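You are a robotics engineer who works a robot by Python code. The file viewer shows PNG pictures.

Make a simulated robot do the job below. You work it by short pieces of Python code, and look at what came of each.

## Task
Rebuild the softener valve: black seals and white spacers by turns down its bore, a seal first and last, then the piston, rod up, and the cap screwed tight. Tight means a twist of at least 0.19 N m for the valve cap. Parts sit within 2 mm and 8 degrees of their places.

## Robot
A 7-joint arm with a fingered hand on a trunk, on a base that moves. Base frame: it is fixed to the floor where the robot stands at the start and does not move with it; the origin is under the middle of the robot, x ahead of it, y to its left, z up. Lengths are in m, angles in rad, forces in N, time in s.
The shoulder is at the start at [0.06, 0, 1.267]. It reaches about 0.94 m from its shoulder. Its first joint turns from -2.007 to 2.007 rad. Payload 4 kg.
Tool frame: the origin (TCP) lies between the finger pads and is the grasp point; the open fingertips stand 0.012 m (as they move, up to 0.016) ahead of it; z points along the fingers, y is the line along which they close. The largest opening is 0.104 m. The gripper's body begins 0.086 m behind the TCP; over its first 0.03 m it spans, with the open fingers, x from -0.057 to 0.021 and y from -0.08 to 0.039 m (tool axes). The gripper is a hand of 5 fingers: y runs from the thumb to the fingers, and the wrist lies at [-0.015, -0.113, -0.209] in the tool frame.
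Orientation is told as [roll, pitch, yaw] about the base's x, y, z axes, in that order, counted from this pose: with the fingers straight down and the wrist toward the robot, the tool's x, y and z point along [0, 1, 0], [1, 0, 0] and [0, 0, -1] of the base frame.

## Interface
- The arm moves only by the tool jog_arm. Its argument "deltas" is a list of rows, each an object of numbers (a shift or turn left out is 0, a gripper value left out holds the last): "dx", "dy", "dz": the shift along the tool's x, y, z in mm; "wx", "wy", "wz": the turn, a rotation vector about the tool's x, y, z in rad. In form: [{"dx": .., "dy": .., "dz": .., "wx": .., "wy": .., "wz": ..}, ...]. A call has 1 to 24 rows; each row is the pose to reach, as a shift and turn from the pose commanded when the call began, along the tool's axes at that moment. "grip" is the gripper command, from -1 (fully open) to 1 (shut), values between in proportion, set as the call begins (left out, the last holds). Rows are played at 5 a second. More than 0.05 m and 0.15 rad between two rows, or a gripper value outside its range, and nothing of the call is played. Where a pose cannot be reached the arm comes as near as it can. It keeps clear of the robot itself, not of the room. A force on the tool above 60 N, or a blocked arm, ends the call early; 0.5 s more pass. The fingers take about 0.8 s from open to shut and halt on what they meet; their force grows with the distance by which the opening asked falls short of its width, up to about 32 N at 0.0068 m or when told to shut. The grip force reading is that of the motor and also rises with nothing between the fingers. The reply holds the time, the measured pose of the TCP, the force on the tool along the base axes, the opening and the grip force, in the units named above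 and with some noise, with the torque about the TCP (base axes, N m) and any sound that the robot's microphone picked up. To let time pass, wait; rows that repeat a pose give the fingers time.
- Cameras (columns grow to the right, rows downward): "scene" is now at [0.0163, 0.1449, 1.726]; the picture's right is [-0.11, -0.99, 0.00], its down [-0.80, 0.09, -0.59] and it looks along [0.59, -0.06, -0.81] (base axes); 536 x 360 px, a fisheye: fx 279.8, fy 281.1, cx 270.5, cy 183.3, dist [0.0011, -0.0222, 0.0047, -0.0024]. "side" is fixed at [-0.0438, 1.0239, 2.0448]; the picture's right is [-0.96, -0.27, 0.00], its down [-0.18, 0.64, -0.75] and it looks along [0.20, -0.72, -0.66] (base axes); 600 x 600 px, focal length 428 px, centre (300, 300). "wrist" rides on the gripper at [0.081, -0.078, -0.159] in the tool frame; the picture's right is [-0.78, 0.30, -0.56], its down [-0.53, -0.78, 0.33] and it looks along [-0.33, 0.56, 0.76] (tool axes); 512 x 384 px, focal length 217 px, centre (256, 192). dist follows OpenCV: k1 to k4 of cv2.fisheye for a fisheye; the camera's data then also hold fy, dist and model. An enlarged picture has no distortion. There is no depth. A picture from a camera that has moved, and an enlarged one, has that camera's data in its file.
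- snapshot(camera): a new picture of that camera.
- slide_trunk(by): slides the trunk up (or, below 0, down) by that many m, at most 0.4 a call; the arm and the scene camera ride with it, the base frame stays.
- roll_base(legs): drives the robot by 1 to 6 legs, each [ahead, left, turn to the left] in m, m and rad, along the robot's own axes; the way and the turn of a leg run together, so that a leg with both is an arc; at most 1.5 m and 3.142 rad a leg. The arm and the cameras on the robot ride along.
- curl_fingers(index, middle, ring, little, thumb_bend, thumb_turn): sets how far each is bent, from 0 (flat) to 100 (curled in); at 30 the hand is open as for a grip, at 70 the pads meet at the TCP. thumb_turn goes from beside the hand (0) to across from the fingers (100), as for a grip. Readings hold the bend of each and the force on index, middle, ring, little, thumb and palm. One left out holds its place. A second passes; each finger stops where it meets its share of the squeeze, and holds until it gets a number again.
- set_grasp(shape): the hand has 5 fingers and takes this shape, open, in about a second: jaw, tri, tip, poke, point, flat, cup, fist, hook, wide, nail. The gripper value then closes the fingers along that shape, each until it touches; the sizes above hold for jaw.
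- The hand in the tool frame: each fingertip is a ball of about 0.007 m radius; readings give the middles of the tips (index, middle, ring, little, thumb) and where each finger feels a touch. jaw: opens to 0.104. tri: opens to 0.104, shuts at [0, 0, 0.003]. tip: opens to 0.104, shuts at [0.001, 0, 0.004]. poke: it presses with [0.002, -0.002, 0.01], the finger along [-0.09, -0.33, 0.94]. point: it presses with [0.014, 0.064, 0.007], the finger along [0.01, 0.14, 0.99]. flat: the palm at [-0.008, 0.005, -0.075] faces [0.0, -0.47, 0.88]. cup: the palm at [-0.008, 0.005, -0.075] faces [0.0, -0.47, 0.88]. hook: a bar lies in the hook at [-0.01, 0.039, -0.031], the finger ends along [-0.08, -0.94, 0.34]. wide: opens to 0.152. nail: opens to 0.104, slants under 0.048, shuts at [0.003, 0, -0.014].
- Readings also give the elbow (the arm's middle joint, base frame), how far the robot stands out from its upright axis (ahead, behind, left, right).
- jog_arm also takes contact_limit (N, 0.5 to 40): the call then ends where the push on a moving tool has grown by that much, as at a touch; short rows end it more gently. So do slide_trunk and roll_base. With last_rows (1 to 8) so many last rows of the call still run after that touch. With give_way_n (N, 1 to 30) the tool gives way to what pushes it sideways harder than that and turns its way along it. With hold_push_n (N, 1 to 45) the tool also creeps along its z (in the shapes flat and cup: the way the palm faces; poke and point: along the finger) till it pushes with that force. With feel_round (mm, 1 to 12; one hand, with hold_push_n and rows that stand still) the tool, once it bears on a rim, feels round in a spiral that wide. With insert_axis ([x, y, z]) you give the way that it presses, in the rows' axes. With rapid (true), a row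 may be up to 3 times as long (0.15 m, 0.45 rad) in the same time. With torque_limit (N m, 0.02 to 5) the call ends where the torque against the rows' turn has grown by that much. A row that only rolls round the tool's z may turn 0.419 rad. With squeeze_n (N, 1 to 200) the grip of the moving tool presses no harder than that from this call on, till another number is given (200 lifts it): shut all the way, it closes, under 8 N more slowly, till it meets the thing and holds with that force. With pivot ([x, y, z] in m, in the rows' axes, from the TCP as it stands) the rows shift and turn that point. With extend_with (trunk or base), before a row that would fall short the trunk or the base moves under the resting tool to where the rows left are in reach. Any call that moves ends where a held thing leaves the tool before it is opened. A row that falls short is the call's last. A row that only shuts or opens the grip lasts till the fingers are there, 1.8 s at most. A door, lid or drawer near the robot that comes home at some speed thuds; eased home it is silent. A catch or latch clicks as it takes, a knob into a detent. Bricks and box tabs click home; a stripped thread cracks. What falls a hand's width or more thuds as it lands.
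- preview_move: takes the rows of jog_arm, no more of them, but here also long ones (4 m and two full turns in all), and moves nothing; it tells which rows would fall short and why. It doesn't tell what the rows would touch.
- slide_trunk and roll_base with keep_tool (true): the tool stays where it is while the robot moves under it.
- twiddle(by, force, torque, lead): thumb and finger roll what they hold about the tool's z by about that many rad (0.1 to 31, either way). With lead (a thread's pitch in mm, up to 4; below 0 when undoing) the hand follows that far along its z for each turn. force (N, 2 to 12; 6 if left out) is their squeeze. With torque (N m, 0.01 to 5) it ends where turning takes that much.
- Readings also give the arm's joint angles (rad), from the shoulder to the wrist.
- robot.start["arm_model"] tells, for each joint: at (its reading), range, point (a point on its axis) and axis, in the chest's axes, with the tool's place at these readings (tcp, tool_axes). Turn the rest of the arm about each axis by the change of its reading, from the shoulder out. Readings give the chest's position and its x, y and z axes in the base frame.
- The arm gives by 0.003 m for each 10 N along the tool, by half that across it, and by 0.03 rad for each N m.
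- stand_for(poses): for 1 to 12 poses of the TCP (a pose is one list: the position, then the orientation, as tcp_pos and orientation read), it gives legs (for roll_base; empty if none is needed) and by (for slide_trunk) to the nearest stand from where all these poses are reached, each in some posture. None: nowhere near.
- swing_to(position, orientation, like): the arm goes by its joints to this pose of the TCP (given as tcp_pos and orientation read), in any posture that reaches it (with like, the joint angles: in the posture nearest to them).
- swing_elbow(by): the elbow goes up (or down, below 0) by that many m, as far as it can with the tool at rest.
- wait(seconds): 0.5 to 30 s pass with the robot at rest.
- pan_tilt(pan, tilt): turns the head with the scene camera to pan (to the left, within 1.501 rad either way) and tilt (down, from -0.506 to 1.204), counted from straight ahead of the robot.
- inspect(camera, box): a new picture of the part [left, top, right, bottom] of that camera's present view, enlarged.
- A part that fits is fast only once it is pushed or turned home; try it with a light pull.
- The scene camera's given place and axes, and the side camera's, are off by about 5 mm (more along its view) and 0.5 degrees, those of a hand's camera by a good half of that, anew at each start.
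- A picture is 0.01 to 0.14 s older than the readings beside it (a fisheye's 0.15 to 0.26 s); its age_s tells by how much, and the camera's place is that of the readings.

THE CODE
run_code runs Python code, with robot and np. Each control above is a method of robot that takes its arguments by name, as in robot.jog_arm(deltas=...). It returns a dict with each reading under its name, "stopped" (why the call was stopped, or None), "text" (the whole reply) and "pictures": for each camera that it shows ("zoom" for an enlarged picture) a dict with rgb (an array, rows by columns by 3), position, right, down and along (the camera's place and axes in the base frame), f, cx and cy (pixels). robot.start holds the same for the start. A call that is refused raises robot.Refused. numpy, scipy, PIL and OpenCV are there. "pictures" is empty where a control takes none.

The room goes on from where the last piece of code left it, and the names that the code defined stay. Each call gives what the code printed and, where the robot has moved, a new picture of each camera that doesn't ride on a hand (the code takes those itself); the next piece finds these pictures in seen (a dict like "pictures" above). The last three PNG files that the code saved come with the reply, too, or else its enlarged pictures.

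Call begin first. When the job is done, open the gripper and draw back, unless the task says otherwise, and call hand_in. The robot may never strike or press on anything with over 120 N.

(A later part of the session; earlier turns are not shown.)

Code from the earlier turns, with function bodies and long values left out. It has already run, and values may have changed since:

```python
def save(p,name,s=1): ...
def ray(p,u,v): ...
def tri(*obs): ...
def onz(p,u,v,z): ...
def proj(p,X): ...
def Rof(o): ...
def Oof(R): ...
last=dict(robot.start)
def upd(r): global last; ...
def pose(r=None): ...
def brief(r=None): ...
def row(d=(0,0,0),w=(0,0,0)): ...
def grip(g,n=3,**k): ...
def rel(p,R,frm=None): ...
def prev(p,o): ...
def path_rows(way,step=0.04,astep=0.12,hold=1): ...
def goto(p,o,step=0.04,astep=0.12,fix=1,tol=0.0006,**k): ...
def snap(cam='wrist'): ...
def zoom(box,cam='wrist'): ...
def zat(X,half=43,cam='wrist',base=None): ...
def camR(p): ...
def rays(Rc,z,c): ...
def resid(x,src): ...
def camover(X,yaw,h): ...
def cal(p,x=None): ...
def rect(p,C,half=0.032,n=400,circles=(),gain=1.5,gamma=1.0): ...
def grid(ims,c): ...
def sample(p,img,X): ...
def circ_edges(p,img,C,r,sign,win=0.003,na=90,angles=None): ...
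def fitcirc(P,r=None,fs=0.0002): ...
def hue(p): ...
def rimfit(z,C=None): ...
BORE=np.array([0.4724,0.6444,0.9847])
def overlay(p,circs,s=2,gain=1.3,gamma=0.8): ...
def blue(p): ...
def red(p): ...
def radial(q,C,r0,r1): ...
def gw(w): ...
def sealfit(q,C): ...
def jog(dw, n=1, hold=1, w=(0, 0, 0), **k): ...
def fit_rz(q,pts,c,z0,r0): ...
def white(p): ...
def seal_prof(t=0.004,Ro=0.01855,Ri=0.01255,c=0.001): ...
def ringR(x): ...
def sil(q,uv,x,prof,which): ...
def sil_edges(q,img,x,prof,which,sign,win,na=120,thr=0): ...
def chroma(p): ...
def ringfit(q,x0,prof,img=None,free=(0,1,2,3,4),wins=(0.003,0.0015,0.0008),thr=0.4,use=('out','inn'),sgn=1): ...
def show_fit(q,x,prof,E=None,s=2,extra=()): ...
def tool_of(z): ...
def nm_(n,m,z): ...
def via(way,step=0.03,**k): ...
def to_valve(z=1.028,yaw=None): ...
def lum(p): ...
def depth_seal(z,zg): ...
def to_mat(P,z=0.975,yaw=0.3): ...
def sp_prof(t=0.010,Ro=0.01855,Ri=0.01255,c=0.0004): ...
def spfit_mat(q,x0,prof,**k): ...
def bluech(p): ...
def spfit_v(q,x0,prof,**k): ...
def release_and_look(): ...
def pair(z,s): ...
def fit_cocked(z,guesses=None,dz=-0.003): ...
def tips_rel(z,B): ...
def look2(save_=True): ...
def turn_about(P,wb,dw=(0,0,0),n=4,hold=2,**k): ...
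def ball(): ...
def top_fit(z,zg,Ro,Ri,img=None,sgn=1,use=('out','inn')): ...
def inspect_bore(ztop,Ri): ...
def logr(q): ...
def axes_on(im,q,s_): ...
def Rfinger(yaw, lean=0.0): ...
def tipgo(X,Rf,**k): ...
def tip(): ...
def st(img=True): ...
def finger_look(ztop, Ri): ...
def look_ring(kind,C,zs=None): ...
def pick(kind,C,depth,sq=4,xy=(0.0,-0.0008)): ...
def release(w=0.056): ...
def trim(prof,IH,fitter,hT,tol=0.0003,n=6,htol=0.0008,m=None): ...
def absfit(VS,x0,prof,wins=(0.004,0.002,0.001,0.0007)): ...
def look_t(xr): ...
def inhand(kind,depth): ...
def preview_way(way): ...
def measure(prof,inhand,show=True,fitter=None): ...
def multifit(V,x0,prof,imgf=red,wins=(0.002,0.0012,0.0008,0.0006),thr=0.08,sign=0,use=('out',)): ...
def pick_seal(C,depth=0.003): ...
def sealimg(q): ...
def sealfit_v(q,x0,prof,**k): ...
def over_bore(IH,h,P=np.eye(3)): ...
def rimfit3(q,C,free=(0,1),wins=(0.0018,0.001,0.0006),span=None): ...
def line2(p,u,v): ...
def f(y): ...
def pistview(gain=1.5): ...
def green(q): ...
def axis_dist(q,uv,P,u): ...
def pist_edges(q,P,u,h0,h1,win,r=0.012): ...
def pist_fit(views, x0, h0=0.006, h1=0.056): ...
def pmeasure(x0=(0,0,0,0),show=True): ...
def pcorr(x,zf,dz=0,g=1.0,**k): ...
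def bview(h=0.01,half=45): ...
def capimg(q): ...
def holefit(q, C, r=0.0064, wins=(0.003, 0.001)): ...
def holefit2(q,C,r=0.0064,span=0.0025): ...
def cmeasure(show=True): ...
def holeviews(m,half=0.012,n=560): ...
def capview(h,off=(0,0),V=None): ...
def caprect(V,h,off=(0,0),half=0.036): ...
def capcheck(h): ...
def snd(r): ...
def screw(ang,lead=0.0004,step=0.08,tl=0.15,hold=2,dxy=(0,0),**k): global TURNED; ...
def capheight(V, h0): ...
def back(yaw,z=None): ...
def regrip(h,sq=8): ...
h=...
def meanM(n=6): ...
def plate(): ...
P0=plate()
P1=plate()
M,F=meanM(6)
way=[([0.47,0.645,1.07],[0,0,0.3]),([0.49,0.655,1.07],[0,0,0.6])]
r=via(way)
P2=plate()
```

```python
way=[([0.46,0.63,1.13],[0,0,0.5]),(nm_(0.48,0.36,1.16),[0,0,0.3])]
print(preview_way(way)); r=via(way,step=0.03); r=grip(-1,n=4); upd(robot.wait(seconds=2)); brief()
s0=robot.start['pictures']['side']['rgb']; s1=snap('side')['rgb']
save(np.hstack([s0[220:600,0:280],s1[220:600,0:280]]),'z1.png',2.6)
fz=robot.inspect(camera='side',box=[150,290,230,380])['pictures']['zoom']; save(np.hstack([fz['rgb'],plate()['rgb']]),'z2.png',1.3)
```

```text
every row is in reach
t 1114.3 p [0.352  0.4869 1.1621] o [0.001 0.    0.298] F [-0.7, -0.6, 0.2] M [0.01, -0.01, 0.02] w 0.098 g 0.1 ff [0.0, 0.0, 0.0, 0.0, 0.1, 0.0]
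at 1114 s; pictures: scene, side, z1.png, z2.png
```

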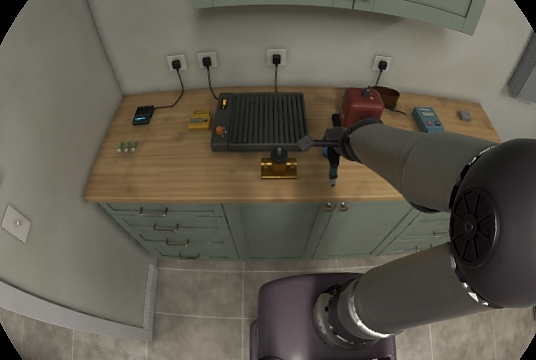

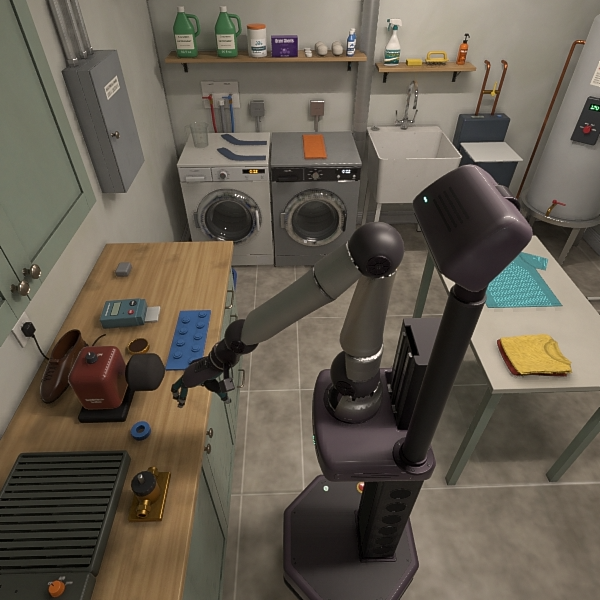

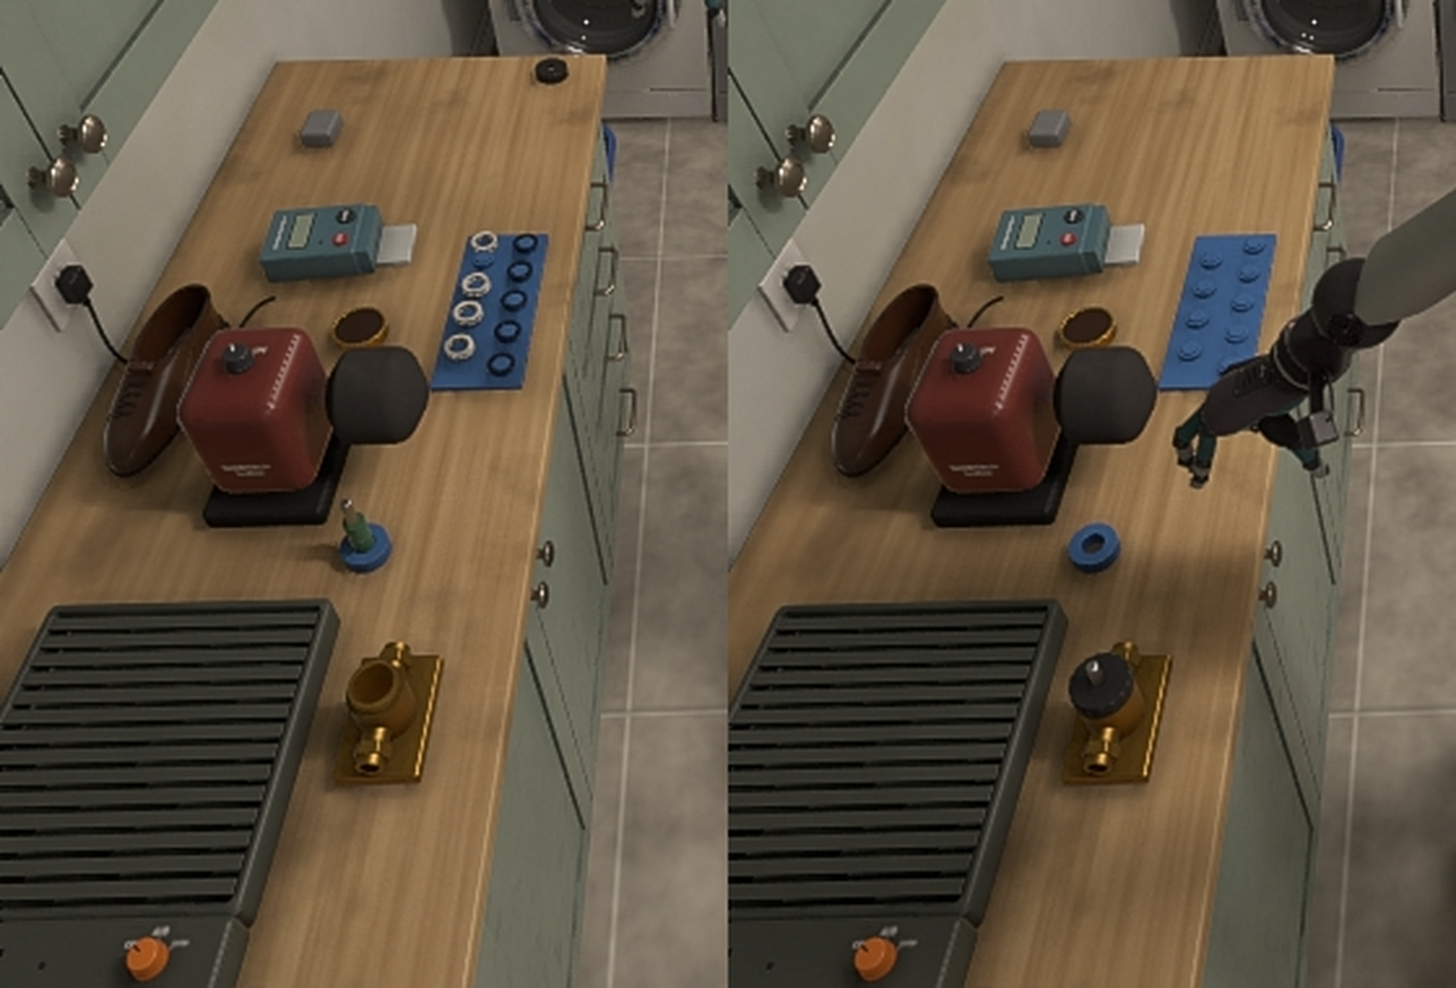

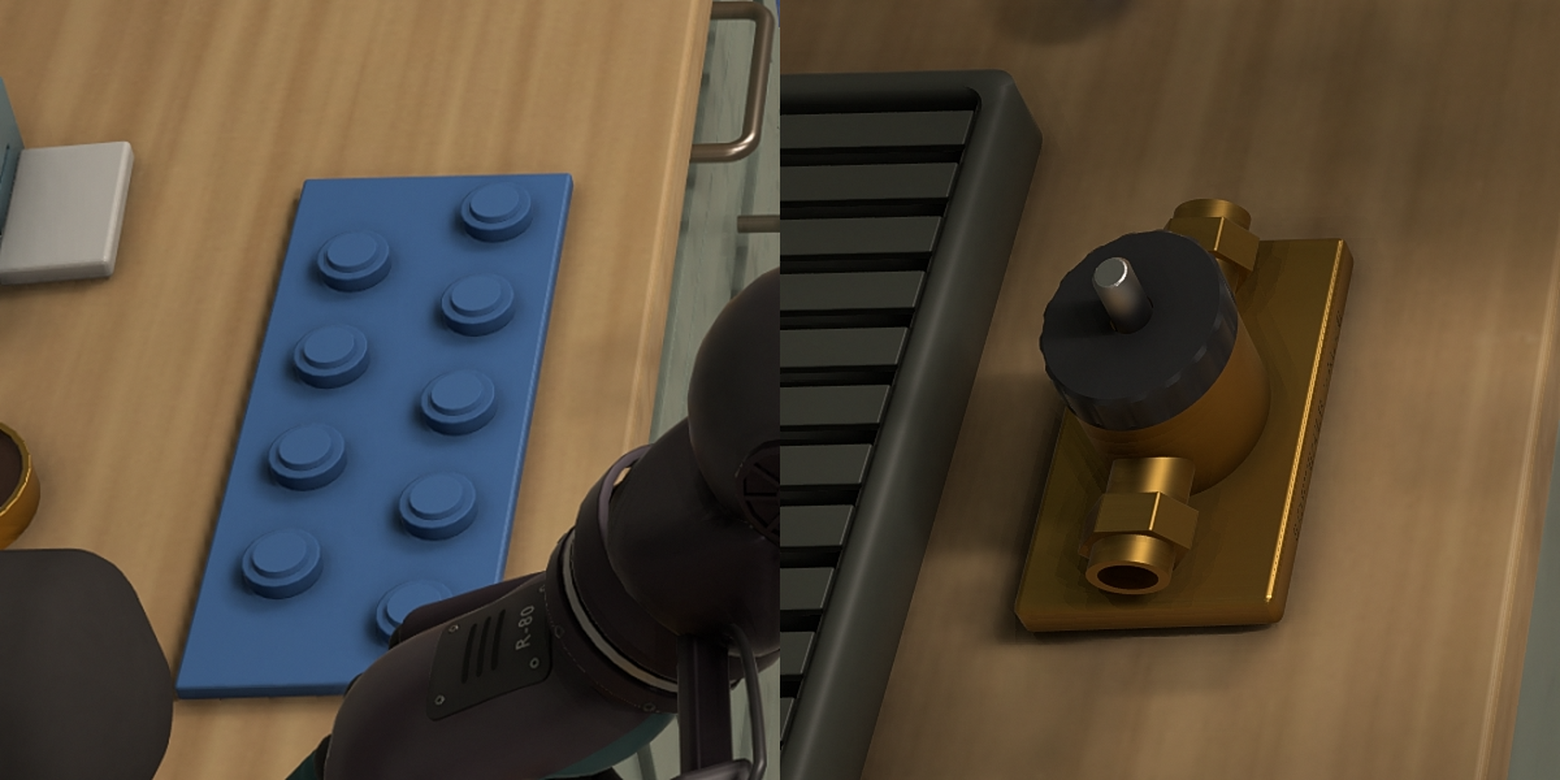

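Request:
hand_in()

```text
Handed in.
```

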